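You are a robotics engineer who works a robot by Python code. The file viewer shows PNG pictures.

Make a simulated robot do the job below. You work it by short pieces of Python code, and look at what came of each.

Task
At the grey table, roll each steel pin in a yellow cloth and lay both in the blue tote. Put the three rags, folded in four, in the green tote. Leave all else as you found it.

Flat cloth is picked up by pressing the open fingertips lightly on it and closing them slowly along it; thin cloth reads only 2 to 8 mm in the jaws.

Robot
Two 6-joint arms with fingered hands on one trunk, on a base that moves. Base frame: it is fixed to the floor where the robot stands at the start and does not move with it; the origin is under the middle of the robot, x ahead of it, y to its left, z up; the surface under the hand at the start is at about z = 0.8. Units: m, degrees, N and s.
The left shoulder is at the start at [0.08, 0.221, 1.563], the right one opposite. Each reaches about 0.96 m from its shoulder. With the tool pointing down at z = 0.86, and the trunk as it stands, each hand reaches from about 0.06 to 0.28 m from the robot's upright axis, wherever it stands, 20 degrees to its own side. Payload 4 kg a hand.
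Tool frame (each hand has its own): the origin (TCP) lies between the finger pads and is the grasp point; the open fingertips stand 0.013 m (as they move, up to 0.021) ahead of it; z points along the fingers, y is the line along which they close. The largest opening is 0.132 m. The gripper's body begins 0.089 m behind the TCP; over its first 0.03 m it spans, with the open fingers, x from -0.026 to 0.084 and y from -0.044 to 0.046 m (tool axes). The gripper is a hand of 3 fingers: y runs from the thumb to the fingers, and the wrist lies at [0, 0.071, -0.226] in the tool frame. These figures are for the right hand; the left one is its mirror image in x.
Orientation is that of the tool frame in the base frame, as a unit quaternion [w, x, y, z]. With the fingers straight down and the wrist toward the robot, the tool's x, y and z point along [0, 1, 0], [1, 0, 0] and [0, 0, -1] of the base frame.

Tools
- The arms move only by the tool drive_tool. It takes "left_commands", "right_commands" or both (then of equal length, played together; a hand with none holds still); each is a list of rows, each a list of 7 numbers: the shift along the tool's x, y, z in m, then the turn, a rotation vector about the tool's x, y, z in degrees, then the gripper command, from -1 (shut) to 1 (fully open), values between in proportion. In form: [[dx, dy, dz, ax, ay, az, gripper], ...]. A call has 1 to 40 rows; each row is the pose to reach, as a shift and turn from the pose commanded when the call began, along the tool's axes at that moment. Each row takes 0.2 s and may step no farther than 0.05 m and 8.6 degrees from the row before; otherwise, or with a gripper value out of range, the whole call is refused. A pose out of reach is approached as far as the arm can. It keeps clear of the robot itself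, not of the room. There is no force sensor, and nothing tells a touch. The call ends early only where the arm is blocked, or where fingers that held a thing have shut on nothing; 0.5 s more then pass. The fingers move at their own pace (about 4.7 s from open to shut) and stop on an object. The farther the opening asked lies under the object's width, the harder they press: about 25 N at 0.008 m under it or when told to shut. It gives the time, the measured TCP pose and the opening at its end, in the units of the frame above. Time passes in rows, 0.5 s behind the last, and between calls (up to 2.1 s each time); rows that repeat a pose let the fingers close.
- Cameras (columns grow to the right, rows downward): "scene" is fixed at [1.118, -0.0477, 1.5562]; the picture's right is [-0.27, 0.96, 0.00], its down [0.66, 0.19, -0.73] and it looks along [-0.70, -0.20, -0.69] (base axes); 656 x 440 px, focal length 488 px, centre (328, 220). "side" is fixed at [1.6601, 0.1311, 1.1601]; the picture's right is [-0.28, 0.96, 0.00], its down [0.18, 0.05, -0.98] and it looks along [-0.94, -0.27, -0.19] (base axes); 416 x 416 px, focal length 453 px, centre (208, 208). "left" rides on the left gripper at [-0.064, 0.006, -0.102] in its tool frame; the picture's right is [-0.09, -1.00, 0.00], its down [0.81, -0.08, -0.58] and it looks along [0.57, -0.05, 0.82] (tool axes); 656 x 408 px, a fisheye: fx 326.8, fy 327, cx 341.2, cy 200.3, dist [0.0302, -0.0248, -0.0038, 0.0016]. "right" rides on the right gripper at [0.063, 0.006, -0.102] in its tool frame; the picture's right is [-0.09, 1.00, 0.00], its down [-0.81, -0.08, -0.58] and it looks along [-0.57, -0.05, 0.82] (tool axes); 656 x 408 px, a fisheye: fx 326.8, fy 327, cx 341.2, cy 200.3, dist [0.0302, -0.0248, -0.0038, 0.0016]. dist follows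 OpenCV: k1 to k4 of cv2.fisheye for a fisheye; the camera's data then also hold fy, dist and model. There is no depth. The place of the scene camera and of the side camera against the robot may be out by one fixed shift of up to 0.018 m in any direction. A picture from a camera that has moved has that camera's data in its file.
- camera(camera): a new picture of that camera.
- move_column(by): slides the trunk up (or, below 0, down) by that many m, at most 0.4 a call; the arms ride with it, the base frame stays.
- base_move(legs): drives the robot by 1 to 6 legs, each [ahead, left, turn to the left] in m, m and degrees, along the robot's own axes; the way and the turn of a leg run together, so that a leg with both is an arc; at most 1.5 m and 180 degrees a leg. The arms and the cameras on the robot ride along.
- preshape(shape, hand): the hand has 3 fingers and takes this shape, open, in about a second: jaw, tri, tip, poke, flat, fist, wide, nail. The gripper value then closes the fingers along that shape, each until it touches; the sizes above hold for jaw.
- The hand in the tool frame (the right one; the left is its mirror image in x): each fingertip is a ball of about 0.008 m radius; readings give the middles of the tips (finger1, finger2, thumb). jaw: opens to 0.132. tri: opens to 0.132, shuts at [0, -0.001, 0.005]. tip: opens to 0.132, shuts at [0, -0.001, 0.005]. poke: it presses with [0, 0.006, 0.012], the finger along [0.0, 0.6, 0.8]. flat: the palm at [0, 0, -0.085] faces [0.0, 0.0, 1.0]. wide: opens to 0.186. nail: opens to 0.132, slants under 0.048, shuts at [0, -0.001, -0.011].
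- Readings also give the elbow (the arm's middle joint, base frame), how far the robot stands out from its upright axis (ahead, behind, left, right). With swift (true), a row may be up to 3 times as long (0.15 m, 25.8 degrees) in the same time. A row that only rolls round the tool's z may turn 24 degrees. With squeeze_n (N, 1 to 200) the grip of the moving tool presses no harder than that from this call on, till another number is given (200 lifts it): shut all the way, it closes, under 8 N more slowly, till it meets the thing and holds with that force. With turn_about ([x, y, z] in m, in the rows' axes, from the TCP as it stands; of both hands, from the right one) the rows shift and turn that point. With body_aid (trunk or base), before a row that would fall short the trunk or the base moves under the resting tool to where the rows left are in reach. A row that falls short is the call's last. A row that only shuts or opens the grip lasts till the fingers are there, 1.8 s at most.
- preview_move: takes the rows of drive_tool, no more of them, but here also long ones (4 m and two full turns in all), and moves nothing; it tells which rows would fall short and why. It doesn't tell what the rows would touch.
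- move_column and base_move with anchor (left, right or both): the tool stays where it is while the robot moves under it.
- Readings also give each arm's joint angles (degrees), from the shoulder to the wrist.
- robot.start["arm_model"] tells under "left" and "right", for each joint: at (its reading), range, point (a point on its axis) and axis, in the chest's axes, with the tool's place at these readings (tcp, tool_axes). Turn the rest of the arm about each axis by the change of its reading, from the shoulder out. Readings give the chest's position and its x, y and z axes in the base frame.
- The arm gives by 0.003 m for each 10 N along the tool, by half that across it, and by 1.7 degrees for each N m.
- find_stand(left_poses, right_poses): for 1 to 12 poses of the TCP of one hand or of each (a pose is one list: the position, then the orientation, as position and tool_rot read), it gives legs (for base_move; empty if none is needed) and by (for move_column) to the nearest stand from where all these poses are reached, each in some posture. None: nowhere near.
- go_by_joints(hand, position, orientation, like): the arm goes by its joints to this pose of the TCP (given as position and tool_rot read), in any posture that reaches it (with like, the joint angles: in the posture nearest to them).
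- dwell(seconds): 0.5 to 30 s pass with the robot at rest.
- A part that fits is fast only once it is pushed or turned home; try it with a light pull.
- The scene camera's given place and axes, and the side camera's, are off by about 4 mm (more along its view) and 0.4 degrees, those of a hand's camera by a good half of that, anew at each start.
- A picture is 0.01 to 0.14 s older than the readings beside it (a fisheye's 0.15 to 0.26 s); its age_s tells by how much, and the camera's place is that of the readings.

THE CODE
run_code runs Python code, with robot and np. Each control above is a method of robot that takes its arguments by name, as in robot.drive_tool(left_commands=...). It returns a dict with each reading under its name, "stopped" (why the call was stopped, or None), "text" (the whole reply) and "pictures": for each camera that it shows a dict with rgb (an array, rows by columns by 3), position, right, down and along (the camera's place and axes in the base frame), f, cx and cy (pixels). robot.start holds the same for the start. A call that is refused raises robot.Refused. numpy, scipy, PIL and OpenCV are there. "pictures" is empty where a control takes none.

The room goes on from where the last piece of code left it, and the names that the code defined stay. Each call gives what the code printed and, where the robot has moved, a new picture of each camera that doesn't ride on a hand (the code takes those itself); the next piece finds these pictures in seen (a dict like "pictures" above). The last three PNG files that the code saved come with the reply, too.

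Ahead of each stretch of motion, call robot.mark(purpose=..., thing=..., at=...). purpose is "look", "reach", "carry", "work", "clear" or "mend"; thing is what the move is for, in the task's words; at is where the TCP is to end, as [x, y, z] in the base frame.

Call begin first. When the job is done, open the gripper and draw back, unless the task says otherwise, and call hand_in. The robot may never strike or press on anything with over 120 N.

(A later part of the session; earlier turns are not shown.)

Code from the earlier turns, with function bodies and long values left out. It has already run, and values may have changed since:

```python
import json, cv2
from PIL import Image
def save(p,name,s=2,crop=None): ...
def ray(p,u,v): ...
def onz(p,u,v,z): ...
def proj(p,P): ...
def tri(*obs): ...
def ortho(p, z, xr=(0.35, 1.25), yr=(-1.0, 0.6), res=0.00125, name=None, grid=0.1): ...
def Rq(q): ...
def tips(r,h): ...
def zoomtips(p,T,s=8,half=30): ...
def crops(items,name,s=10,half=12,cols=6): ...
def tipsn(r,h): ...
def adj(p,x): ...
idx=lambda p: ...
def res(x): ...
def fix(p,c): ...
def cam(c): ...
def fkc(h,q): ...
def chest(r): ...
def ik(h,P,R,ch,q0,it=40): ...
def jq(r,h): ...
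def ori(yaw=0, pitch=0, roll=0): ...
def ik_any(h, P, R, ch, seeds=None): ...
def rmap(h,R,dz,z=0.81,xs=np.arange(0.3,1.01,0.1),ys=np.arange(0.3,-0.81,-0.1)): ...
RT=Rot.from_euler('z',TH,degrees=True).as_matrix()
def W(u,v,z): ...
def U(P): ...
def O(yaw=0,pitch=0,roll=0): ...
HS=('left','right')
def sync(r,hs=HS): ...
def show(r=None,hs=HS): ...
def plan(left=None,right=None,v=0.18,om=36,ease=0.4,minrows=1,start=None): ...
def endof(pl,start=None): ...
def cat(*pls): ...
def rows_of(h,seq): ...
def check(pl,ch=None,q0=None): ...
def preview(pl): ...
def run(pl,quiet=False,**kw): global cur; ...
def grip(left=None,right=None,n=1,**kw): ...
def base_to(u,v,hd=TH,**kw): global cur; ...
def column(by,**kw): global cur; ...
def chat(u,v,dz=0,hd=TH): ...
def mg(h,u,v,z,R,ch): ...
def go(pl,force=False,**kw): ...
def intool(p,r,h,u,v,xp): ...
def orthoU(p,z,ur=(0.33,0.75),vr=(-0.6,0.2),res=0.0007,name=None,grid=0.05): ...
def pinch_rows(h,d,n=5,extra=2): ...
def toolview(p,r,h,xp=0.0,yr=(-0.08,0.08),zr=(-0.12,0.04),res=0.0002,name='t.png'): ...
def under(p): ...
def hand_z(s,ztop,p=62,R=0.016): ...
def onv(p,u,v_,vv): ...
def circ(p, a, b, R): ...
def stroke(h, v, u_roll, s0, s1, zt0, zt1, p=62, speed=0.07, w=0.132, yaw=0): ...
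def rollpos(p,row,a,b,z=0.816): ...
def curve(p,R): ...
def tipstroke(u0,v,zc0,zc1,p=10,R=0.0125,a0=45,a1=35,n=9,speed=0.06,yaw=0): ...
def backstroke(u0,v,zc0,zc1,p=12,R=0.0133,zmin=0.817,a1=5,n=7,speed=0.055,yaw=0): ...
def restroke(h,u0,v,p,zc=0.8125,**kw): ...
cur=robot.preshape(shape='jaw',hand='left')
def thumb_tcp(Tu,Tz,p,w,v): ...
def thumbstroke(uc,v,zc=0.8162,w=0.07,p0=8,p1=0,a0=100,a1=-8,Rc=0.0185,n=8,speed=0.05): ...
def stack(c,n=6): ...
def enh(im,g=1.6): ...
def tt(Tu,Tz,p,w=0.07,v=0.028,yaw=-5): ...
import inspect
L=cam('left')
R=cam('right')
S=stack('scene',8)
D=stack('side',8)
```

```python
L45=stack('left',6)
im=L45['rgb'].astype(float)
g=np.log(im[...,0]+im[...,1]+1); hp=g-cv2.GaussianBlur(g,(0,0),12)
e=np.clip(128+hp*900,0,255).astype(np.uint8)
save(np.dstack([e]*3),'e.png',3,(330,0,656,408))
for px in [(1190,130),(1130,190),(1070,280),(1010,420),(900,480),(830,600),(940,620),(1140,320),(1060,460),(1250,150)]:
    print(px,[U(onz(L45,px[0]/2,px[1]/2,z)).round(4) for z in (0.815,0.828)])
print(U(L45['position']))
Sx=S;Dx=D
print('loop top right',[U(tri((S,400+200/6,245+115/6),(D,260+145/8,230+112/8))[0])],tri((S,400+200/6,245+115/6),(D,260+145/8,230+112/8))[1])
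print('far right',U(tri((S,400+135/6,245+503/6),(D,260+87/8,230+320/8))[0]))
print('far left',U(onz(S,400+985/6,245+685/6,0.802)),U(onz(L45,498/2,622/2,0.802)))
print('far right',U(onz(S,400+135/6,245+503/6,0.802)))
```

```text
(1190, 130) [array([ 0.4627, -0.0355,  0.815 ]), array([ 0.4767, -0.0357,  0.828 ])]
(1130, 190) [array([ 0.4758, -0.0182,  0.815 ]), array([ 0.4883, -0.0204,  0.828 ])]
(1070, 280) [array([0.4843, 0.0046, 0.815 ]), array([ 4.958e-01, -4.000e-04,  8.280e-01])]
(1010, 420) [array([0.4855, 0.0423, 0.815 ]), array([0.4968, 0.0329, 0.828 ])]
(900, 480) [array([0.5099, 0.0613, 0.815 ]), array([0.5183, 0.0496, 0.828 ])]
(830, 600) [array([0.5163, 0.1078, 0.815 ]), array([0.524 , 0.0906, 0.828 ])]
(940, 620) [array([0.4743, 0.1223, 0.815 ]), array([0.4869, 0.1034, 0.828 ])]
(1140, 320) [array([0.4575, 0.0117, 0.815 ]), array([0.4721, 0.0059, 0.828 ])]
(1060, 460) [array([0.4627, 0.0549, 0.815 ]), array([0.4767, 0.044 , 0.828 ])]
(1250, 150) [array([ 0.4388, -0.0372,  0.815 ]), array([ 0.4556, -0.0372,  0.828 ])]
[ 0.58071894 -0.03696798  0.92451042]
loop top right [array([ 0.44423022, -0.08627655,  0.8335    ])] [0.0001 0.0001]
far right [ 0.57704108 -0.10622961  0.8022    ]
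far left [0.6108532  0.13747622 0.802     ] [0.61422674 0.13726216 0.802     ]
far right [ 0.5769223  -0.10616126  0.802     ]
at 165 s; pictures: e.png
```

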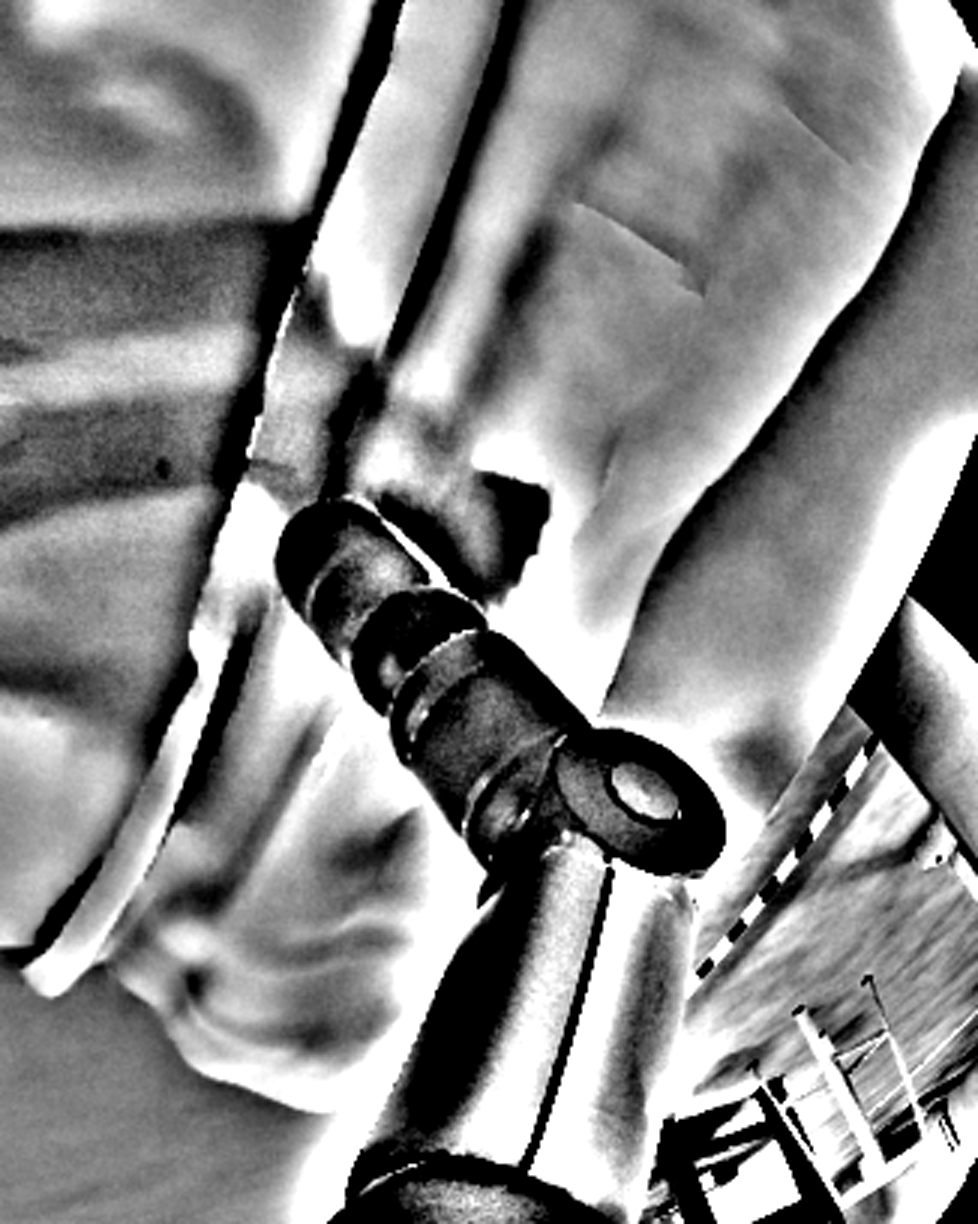

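```python
def ymask(p):
    im=p['rgb'].astype(float);return (im[...,0]+im[...,1])/2-im[...,2]
def section(ps,v,ur=(0.42,0.64),zr=(0.795,0.85),res=0.0004):
    us=np.arange(ur[0],ur[1],res);zs=np.arange(zr[1],zr[0],-res);Z,X=np.meshgrid(zs,us,indexing='ij');out=[]
    for p in ps:
        uv=proj(p,np.stack([X,np.full_like(X,v),Z],-1)@RT.T).astype(np.float32)-0.5
        out.append(cv2.remap(np.ascontiguousarray(p['rgb']),uv[...,0],uv[...,1],cv2.INTER_LINEAR))
    row=[]
    for im in out:
        im=im.copy()
        for u_ in np.arange(0.42,0.64,0.02):
            c=int((u_-ur[0])/res);cv2.line(im,(c,0),(c,im.shape[0]),(0,0,0),1);cv2.putText(im,'%.2f'%u_,(c+1,10),0,0.33,(255,0,255),1)
        for z_ in (0.8,0.81,0.82,0.83,0.84):
            r=int((zr[1]-z_)/res);cv2.line(im,(0,r),(im.shape[1],r),(0,0,0) if z_!=0.83 else (255,0,0),1)
        cv2.putText(im,'v%.2f'%v,(im.shape[1]-60,30),0,0.5,(255,0,0),1)
        row.append(im)
    return np.hstack(row)
Image.fromarray(np.vstack([section([D,S,L45],v,(0.42,0.6)) for v in (-0.08,-0.05,-0.02,0.0,0.02,0.08,0.11,0.13)])).save('sec.png')
```

```text
at 165 s; pictures: sec.png
```

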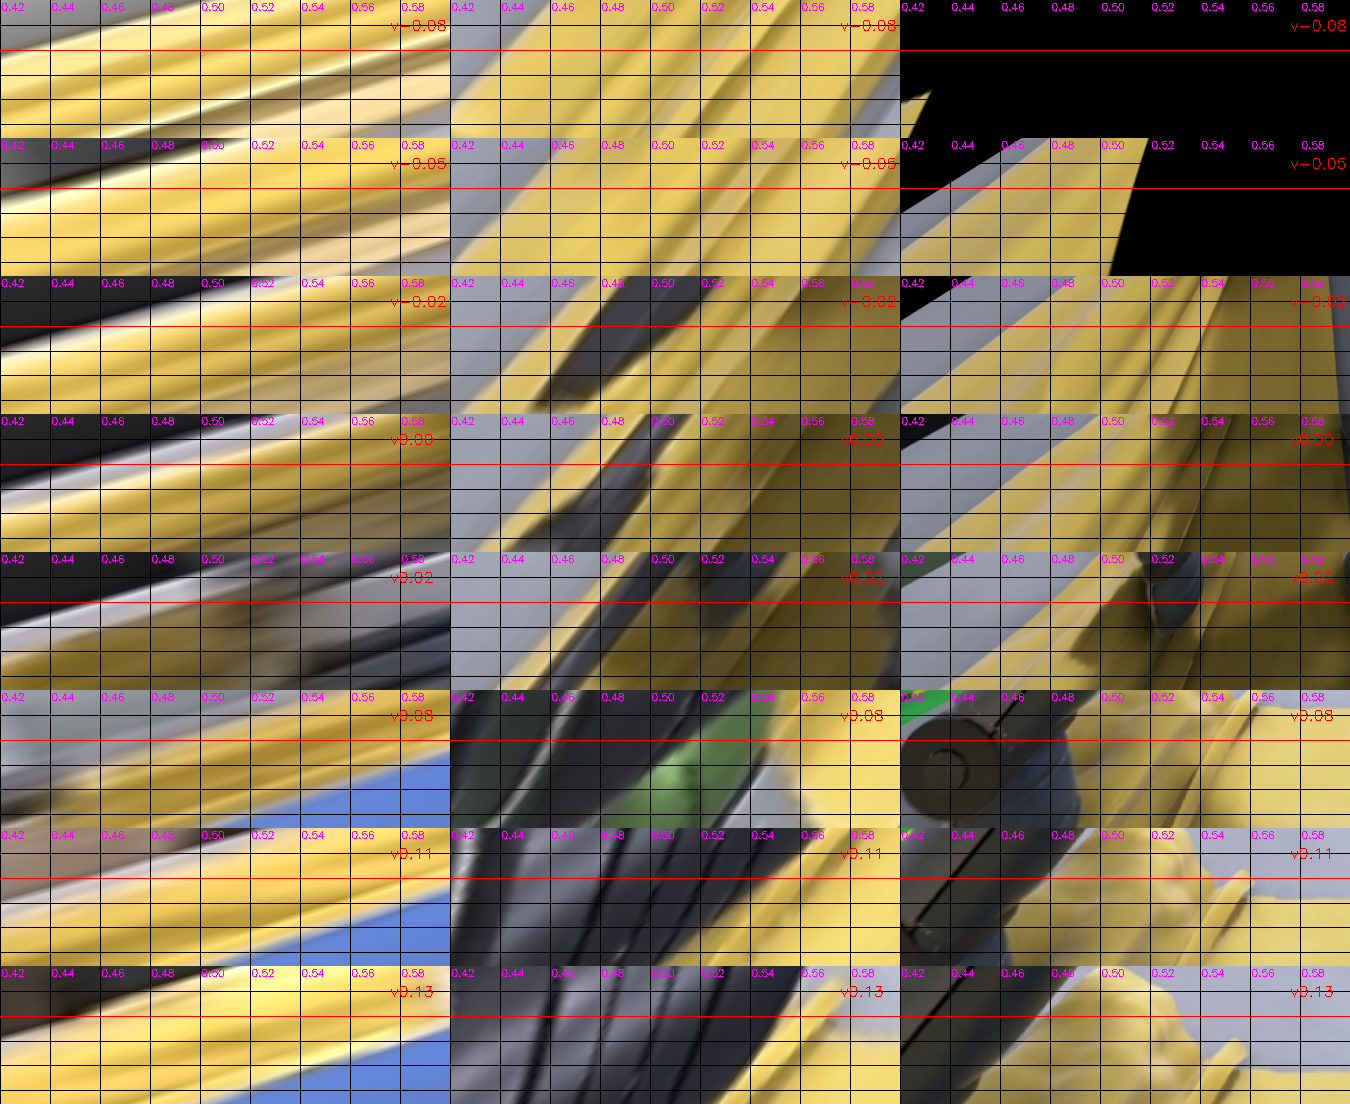

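```python
def frame(u0,v0,psi):
    c,s=np.cos(np.radians(psi)),np.sin(np.radians(psi))
    return lambda a,b,z: W(u0+a*c-b*s,v0+a*s+b*c,z)
PS=-8.5;C=frame(0.498,0.030,PS)
def fing(a,z,p,w=0.07,b=0.0,C_=None,ps=None):
    R_=O(PS if ps is None else ps,p);return (C_ or C)(a,b,z)-R_@np.array([0,w/2+0.008,0.0046]),R_
kl=[]
kl.append((W(0.555,0.028,0.850),O(-3,-2),0.07,0.12))
kl.append((*fing(0.034,0.850,-4),0.07,0.15))
kl.append((*fing(0.0265,0.826,-7),0.07,0.08))
kl.append((*fing(0.0245,0.8148,-8),0.07,0.05))
kl.append((*fing(0.0215-0.015,0.8145,-8),0.07,0.05))
kl.append((*fing(0.0215-0.030,0.8145,-8),0.07,0.05))
for al in (75,55,35):
    c=-0.030-0.0213*np.radians(90-al)
    kl.append((*fing(c+0.0195*np.sin(np.radians(al)),0.8152+0.0195*np.cos(np.radians(al)),-8),0.07,0.05))
kl.append((*fing(c+0.016,0.853,-3),0.07,0.08))
pl=plan(left=kl)
check(pl)
for P,R_,w in pl['left']: print(U(P).round(4),end=' ')
```

```text
left 16 rows margins [5, 3, 1, 1, 1, 2, 3, 4, 4, 5, 5, 4, 4, 5, 5, 5] q end [ -53.  -14.   93.   31. -109.   47.] maxdq 7
[0.5675 0.028  0.8305] [0.5587 0.028  0.8474] [0.5335 0.0287 0.8541] [0.4978 0.0306 0.8572] [0.4859 0.0318 0.8521] [0.4823 0.0323 0.8345] [0.4806 0.0326 0.8253] [0.4719 0.0339 0.8251] [0.4606 0.0356 0.825 ] [0.4506 0.0371 0.825 ] [0.4423 0.0383 0.8289] [0.434  0.0396 0.8346] [0.4241 0.041  0.8386] [0.4177 0.042  0.8433] [0.4199 0.0417 0.8549] [0.4217 0.0414 0.8598]
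at 165 s; pictures: none, as the robot has not moved
```

```python
kl=[]
kl.append((W(0.560,0.028,0.846),O(-2,0),0.07,0.10))
kl.append((*fing(0.036,0.845,-1),0.07,0.15))
kl.append((*fing(0.0270,0.826,-6),0.07,0.08))
kl.append((*fing(0.0245,0.8148,-8),0.07,0.04))
kl.append((*fing(0.0215-0.015,0.8145,-8),0.07,0.04))
kl.append((*fing(0.0215-0.030,0.8145,-8),0.07,0.04))
for al in (75,55,38):
    c=-0.030-0.0213*np.radians(90-al)
    kl.append((*fing(c+0.0195*np.sin(np.radians(al)),0.8152+0.0195*np.cos(np.radians(al)),-8),0.07,0.04))
kl.append((*fing(c+0.018,0.853,-2),0.07,0.06))
kl.append((*fing(c+0.05,0.868,4),0.05,0.12))
pl=plan(left=kl)
robot.mark(purpose='work',thing='steel pin in yellow cloth',at=[float(x) for x in kl[-3][0]])
go(pl)
L46=stack('left',4);S=stack('scene',6);D=stack('side',6)
save(L46,'l.png',2);save(S,'s.png',6,(400,225,590,375))
Image.fromarray(np.vstack([section([D,S,L46],v,(0.38,0.60)) for v in (-0.08,-0.05,-0.02,0.0,0.02,0.08,0.11,0.13)])).save('sec.png')
```

```text
left 20 rows margins [6, 5, 4, 4, 3, 3, 3, 3, 4, 4, 5, 5, 4, 4, 4, 5, 6, 7, 7, 7] q end [ -52.  -14.   96.   25. -108.   46.] maxdq 7
NOTE ["left joints allow a turn about the tool's z of: [20.0, -110.0]"]
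t 169.6 stopped None base [0.2517, 0.0708, 8.4] chest z 1.5616
  left uvz [0.4554 0.0362 0.8694] err mm [-0.5 -0.1 -0.2] deg [-0. -0.  0.] w 0.0486 tips [[-0.0121, 0.0338, 0.005], [0.0119, 0.0323, 0.0051], [-0.0001, -0.0318, 0.0037]] q [-51.8, -14.3, 0.0, 95.6, 25.1, -107.3, 45.6]
at 170 s; pictures: scene, side, l.png, s.png, sec.png
```

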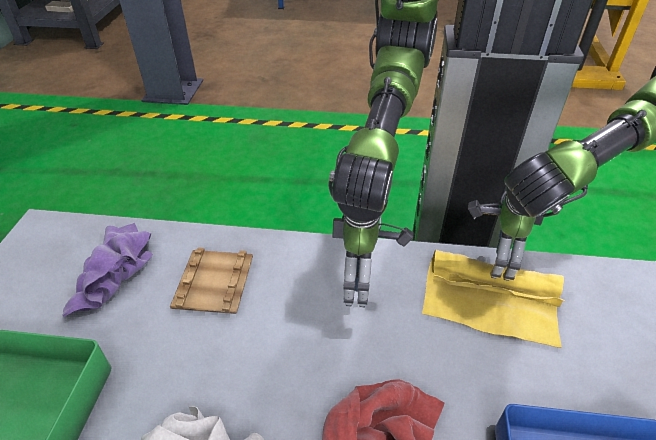

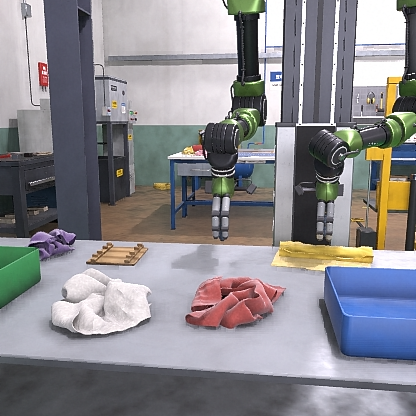

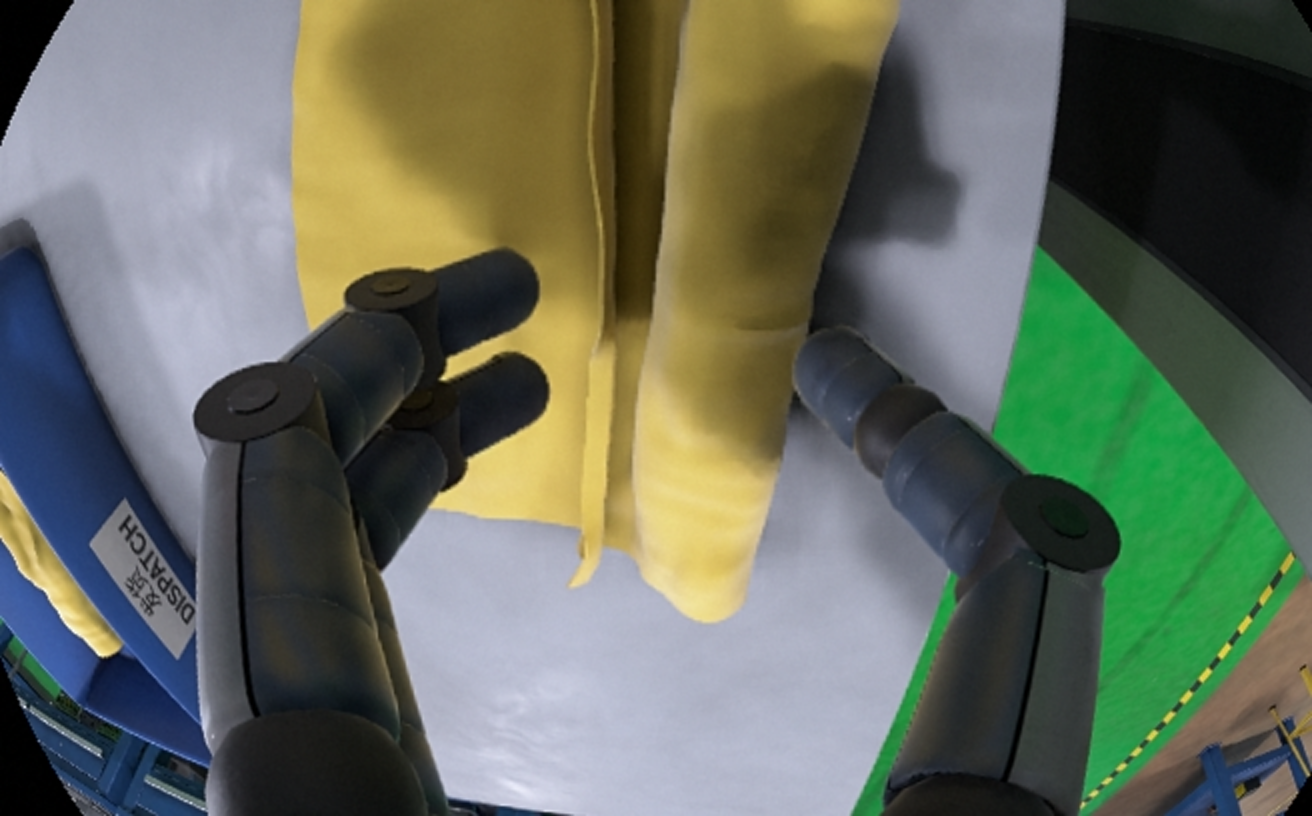

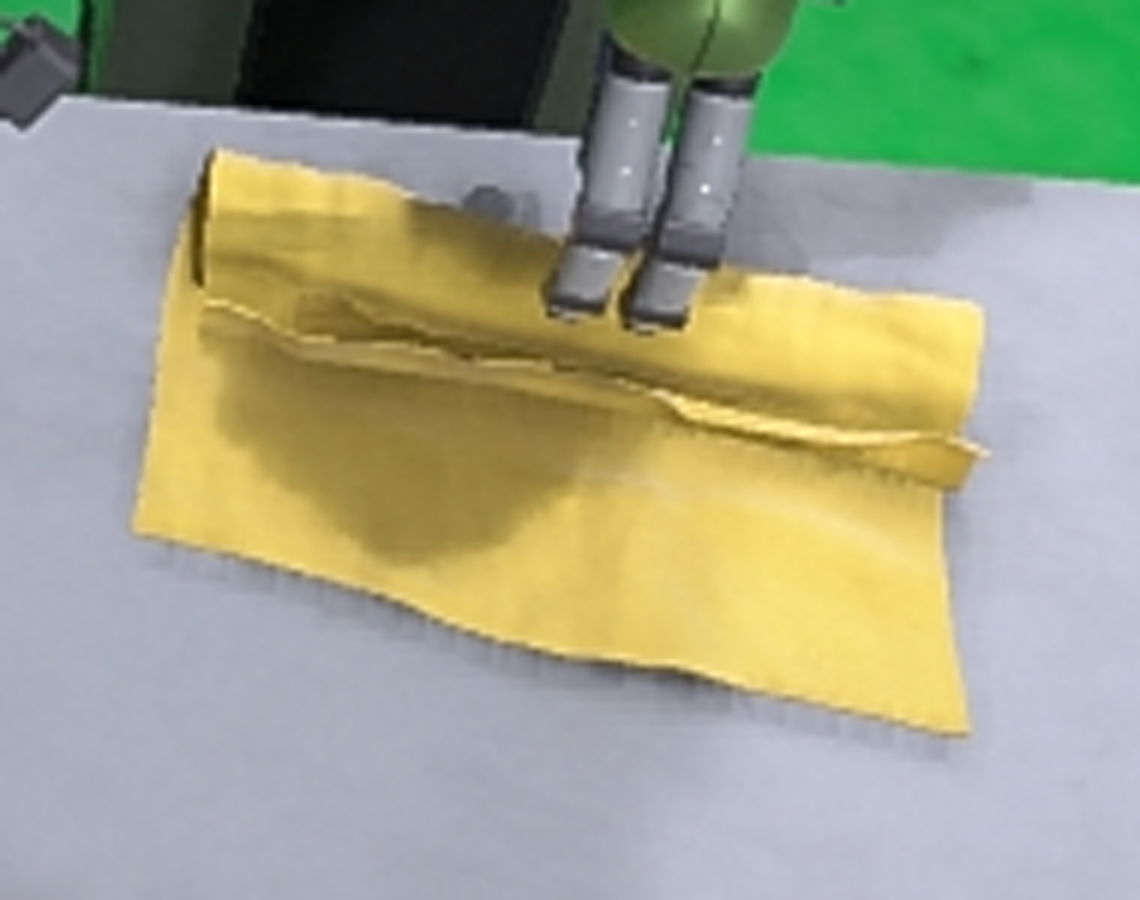

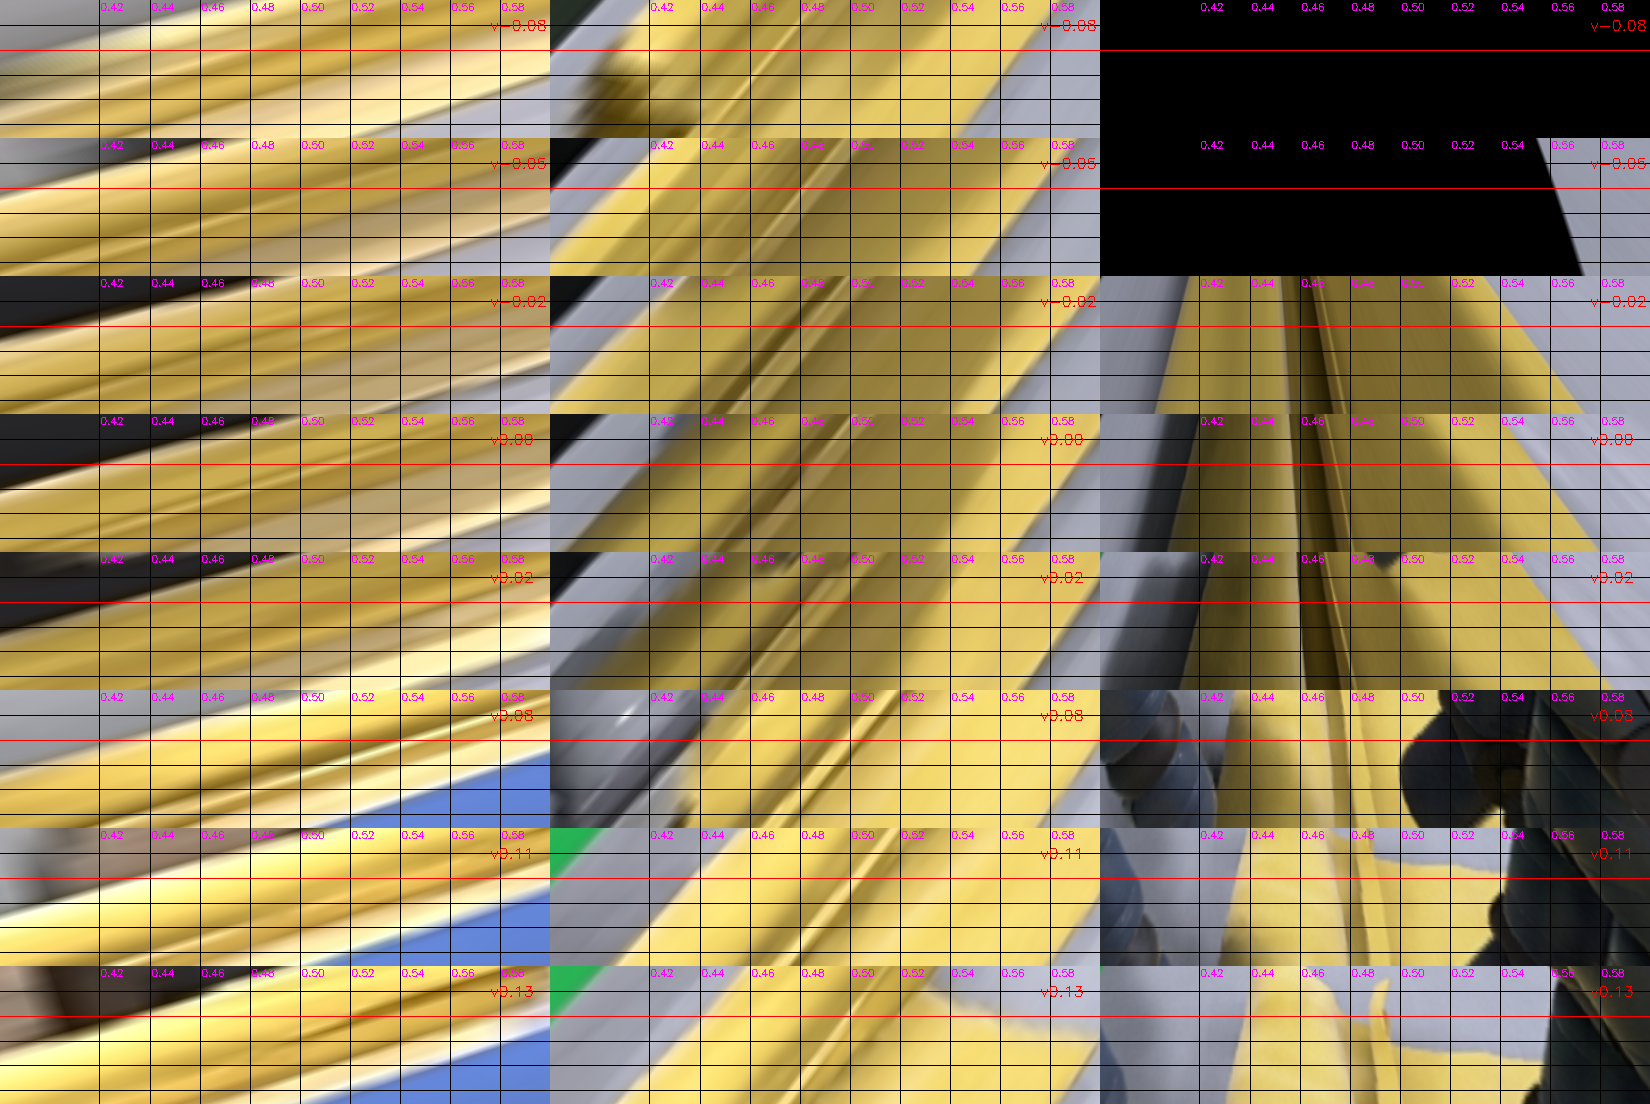

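```python
fr=U(onz(S,400+133/6,225+528/6,0.802));fl=U(onz(S,400+968/6,225+736/6,0.802))
print(fr,fl,np.degrees(np.arctan2(fl[0]-fr[0],fl[1]-fr[1])),np.linalg.norm(fl-fr))
for px in [(210,545),(290,570),(900,722),(820,703)]: print(U(onz(S,400+px[0]/6,225+px[1]/6,0.802)).round(4))
PS=-9.0;mid=(fr+fl)/2;E=frame(mid[0],mid[1],PS)
for h,b in (('left',0.103),('right',-0.103)):
    for a,z,p in ((-0.022,0.813,0),(0.03,0.82,0),(-0.06,0.885,8),(-0.14,0.825,0)):
        P=U(E(a,b,z));print(h,P.round(3),mg(h,*P,O(PS,p),chest(cur)))
```

```text
[ 0.54157477 -0.10603898  0.802     ] [0.58789011 0.13771584 0.802     ] 10.758401648611784 0.24811594744252977
[ 0.5453 -0.0823  0.802 ]
[ 0.5518 -0.058   0.802 ]
[0.5854 0.1187 0.802 ]
[0.5815 0.0964 0.802 ]
left [0.559 0.121 0.813] 5
left [0.61  0.113 0.82 ] 4
left [0.522 0.127 0.885] 1
left [0.443 0.139 0.825] 7
right [ 0.527 -0.082  0.813] 8
right [ 0.578 -0.091  0.82 ] 6
right [ 0.489 -0.077  0.885] 7
right [ 0.41  -0.064  0.825] 17
at 170 s; pictures: none, as the robot has not moved
```

```python
PS=-10.5;E=frame(mid[0],mid[1],PS)
pl=plan(left=[(E(-0.06,0.075,0.864),O(PS,6),0.028),(E(-0.022,0.103,0.828),O(PS,0),0.028,0.12)],
        right=[(E(-0.018,-0.125,0.862),O(-8,8),0.028),(E(-0.022,-0.103,0.828),O(PS,0),0.028,0.12)])
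robot.mark(purpose='reach',thing='yellow cloth far corners',at=[float(x) for x in E(-0.022,0.103,0.813)])
go(pl)
L=cam('left');R=cam('right')
a=orthoU(L,0.802,(0.48,0.64),(0.04,0.2),0.0003,grid=0.02);b=orthoU(R,0.802,(0.46,0.62),(-0.17,-0.01),0.0003,grid=0.02)
Image.fromarray(np.hstack([a[:530,:530],b[:530,:530]])).save('o1.png')
```

```text
left 9 rows margins [7, 5, 4, 3, 3, 1, 1, 1, 2] q end [ -25.   -5.   79.   10. -113.   16.] maxdq 6
right 9 rows margins [10, 9, 8, 7, 7, 6, 6, 6, 6] q end [ -22.  -12.   86.   21. -108.   32.] maxdq 11
NOTE ["left joints allow a turn about the tool's z of: [190.0, -150.0]", "right joints allow a turn about the tool's z of: [130.0, -210.0]"]
t 172.2 stopped None base [0.2517, 0.0708, 8.4] chest z 1.5616
  left uvz [0.5617 0.1214 0.8279] err mm [-0.2  0.3 -0.1] deg [-0.  -0.  -0.1] w 0.0288 tips [[-0.0121, 0.022, 0.0049], [0.0126, 0.022, 0.0046], [0.0, -0.0234, 0.0045]] q [-25.0, -5.2, 0.0, 79.2, 10.2, -112.7, 15.4]
  right uvz [ 0.5254 -0.0816  0.8273] err mm [ 1.1 -0.2 -0.7] deg [ 0.2 -0.  -0. ] w 0.0277 tips [[0.012, 0.0221, 0.005], [-0.0116, 0.0215, 0.0051], [0.0001, -0.0224, 0.0056]] q [-21.6, -12.0, 0.0, 85.5, 20.9, -107.7, 31.9]
at 172 s; pictures: scene, side, o1.png
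```

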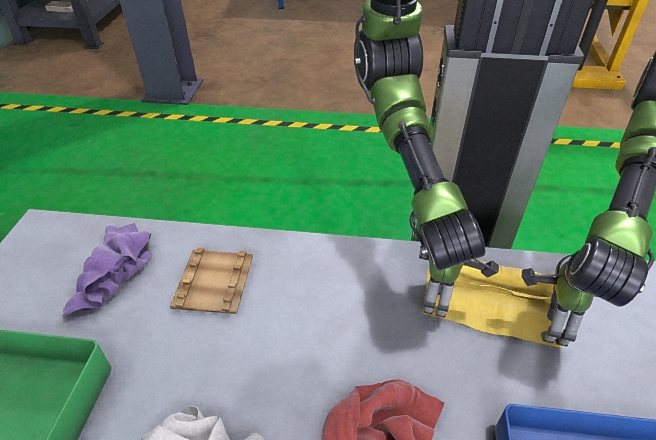

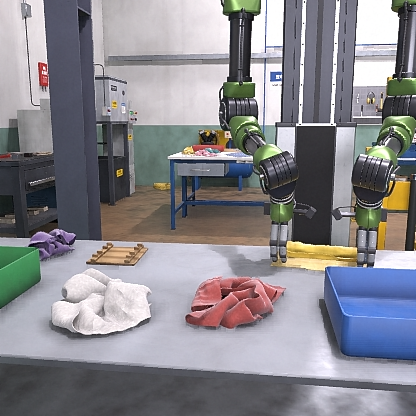

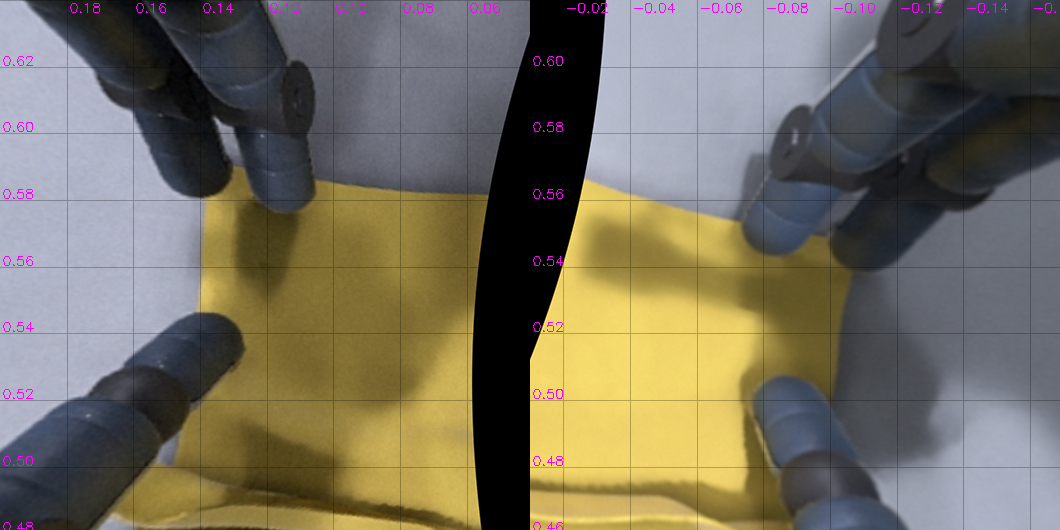

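```python
ax=E(1,0,0)-E(0,0,0)
robot.mark(purpose='reach',thing='yellow cloth far corners',at=[float(x) for x in E(-0.021,0.103,0.813)])
p1=plan(left=[(E(-0.021,0.103,0.813),O(PS,0),0.028,0.05)],right=[(E(-0.021,-0.103,0.8135),O(PS,0),0.028,0.05)])
go(p1,quiet=True)
run({h:pinch_rows(h,-0.007*ax) for h in HS},squeeze_n=20)
robot.mark(purpose='work',thing='yellow cloth round steel pin',at=[float(x) for x in E(0.015,0.103,0.83)])
p2=plan(left=[(E(-0.022,0.103,0.821),O(PS,2),0,0.05),(E(0.018,0.103,0.826),O(PS,4),0,0.06)],right=[(E(-0.022,-0.103,0.821),O(PS,2),0,0.05),(E(0.018,-0.103,0.826),O(PS,4),0,0.06)])
go(p2)
L=cam('left');R=cam('right');S=stack('scene',4);D=stack('side',4)
save(np.hstack([L['rgb'],R['rgb']]),'l.png',1.3);save(S,'s.png',6,(400,225,610,385))
```

```text
left 4 rows margins [2, 3, 4, 4] q end [ -25.   -4.   75.   10. -110.   15.] maxdq 1
right 4 rows margins [7, 8, 8, 9] q end [ -21.  -11.   82.   21. -106.   31.] maxdq 1
NOTE ["left joints allow a turn about the tool's z of: [190.0, -150.0]", "right joints allow a turn about the tool's z of: [120.0, -210.0]"]
NOTE ["left joints allow a turn about the tool's z of: [190.0, -150.0]", "right joints allow a turn about the tool's z of: [120.0, -210.0]"]
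t 175.7 stopped None base [0.2517, 0.0708, 8.3] chest z 1.5617
  left uvz [0.5562 0.1215 0.8164] err mm [ 0.3 -0.7  3.4] deg [-0.1  0.1 -0.2] w 0.0 tips [[-0.0115, 0.0054, 0.0057], [0.0126, 0.0048, 0.0052], [-0.0006, -0.0082, 0.0052]] q [-25.3, -5.1, 0.0, 76.9, 10.3, -110.6, 15.2]
  right uvz [ 0.52   -0.0801  0.8157] err mm [1.5 0.2 2.2] deg [ 0.1  0.2 -0. ] w 0.0 tips [[0.0116, 0.005, 0.0065], [-0.0115, 0.0054, 0.0055], [0.0002, -0.0086, 0.0051]] q [-22.2, -11.6, 0.0, 82.9, 21.1, -105.8, 31.7]
left 7 rows margins [4, 4, 4, 4, 5, 5, 5] q end [ -24.   -2.   76.    9. -109.   14.] maxdq 2
right 7 rows margins [9, 9, 9, 9, 9, 8, 8] q end [ -19.   -9.   84.   17. -106.   29.] maxdq 2
NOTE ["left joints allow a turn about the tool's z of: [190.0, -150.0]", "right joints allow a turn about the tool's z of: [130.0, -200.0]"]
t 177.7 stopped None base [0.2517, 0.0708, 8.4] chest z 1.5616
  left uvz [0.6006 0.1133 0.8256] err mm [-0.6 -0.6 -0.4] deg [-0.1  0.3 -0.2] w 0.0 tips [[-0.0115, 0.0054, 0.0057], [0.012, 0.0053, 0.005], [0.0004, -0.0075, 0.0039]] q [-24.1, -1.6, 0.0, 75.8, 8.6, -109.3, 14.1]
  right uvz [ 0.5648 -0.0887  0.8253] err mm [ 1.1 -0.  -0.7] deg [0.3 0.2 0. ] w 0.0 tips [[0.0119, 0.005, 0.0054], [-0.0115, 0.0049, 0.0044], [-0.0001, -0.0065, 0.0043]] q [-19.1, -9.0, 0.0, 83.1, 17.6, -106.0, 29.1]
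at 178 s; pictures: scene, side, l.png, s.png
```

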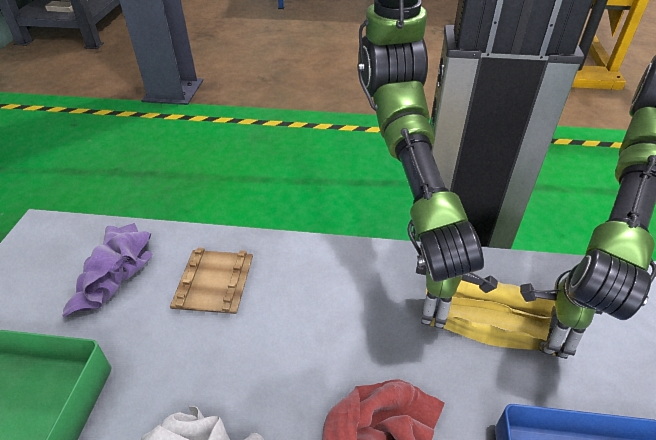

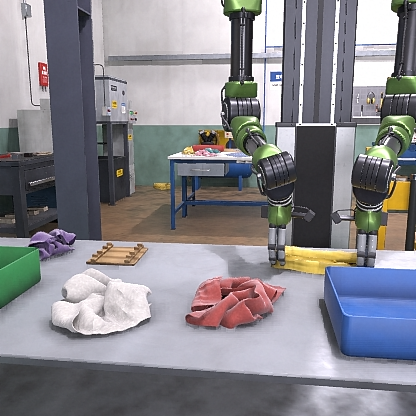

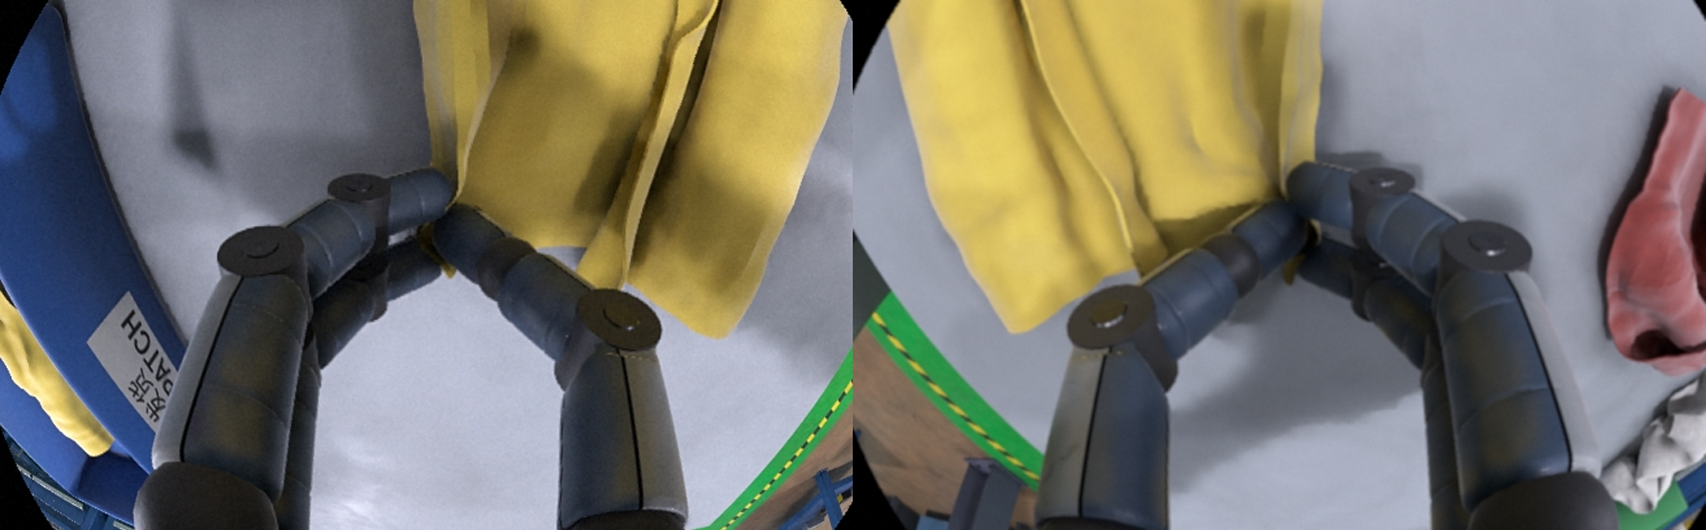

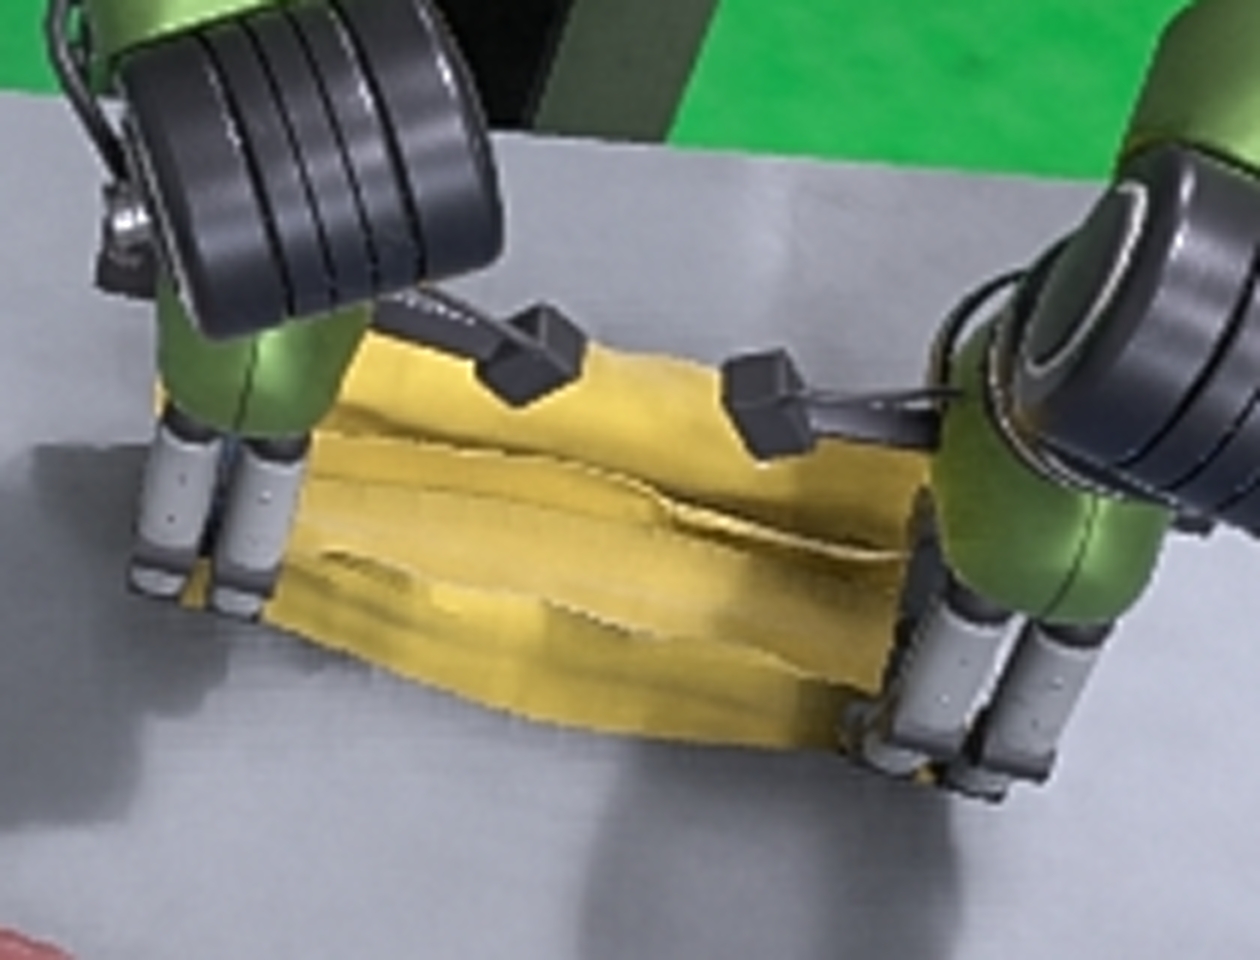

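```python
Image.fromarray(np.vstack([section([D,S,L if v>0.02 else R],v,(0.42,0.64)) for v in (-0.08,-0.05,-0.02,0.0,0.03,0.06,0.09,0.12)])).save('sec.png')
```

```text
at 178 s; pictures: sec.png
```

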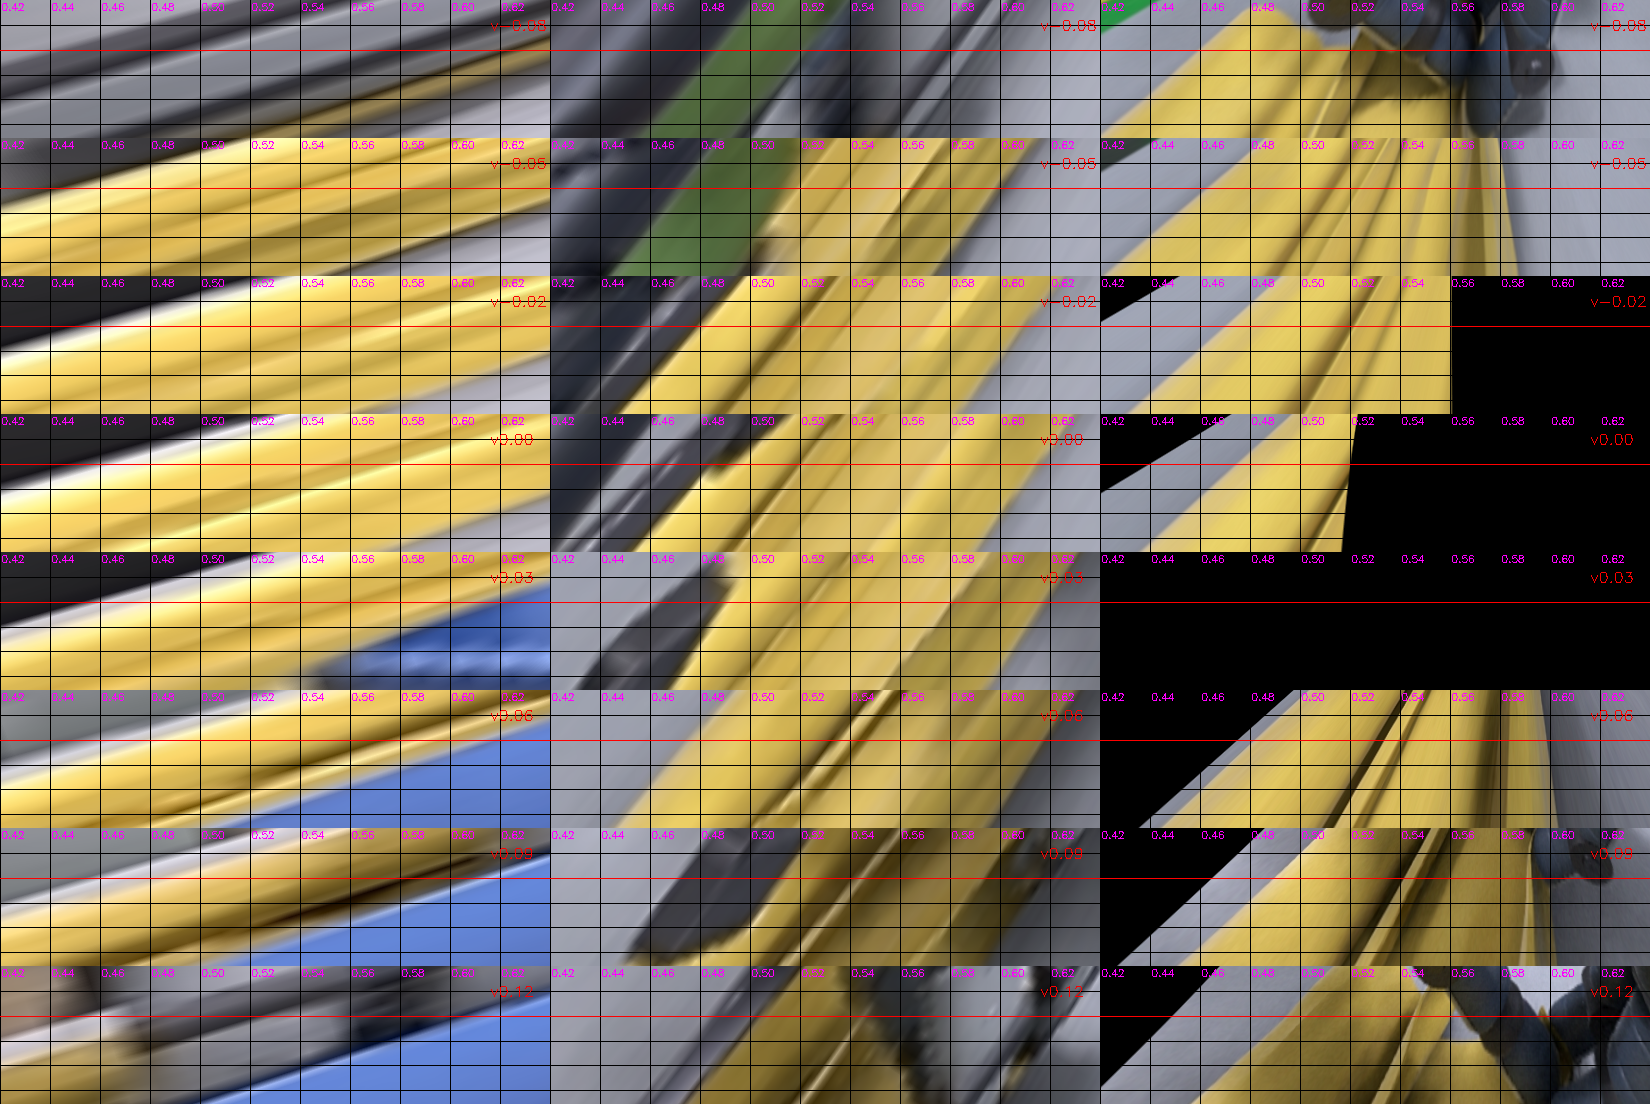

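```python
ap=-0.0715
path=[(0.076,0.845,8),(0.048,0.868,12),(0.015,0.876,13),(-0.02,0.868,12),(-0.045,0.853,10),(-0.060,0.839,9),(-0.067,0.829,8)]
ks={h:[(E(ap+a,b,z),O(PS,p),0,0.10 if i<4 else 0.06) for i,(a,z,p) in enumerate(path)] for h,b in (('left',0.103),('right',-0.103))}
robot.mark(purpose='work',thing='yellow cloth round steel pin',at=[float(x) for x in ks['left'][-1][0]])
go(plan(**ks))
L=cam('left');R=cam('right');S=stack('scene',4);D=stack('side',4)
save(np.hstack([L['rgb'],R['rgb']]),'l.png',1.3);save(S,'s.png',6,(400,205,610,365))
Image.fromarray(np.vstack([section([D,S,L if v>0.02 else R],v,(0.38,0.58)) for v in (-0.08,-0.05,-0.02,0.0,0.03,0.06,0.09,0.12)])).save('sec.png')
```

```text
left 14 rows margins [5, 5, 5, 6, 6, 7, 8, 9, 10, 11, 12, 13, 14, 14] q end [ -38.  -26.   97.   14. -100.   26.] maxdq 7
right 14 rows margins [9, 9, 10, 12, 13, 15, 17, 19, 20, 22, 23, 25, 26, 26] q end [-49. -28.  99.  27. -88.  54.] maxdq 6
NOTE ["left joints allow a turn about the tool's z of: [210.0, -120.0]", "right joints allow a turn about the tool's z of: [80.0, -250.0]"]
t 181.0 stopped None base [0.2517, 0.0708, 8.3] chest z 1.5616
  left uvz [0.4463 0.1423 0.8296] err mm [-1.  -0.1  0.6] deg [-0.1 -0.3  0.1] w 0.0 tips [[-0.0115, 0.0054, 0.0057], [0.012, 0.0053, 0.005], [0.0004, -0.0075, 0.0039]] q [-37.3, -26.0, 0.0, 97.5, 14.2, -99.9, 26.2]
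  right uvz [ 0.4102 -0.06    0.8292] err mm [0.4 0.2 0.2] deg [ 0.1  0.1 -0. ] w 0.0 tips [[0.0119, 0.005, 0.0054], [-0.0115, 0.0049, 0.0044], [-0.0001, -0.0065, 0.0043]] q [-49.2, -27.6, 0.0, 98.2, 27.2, -88.6, 54.3]
at 181 s; pictures: scene, side, l.png, s.png, sec.png
```

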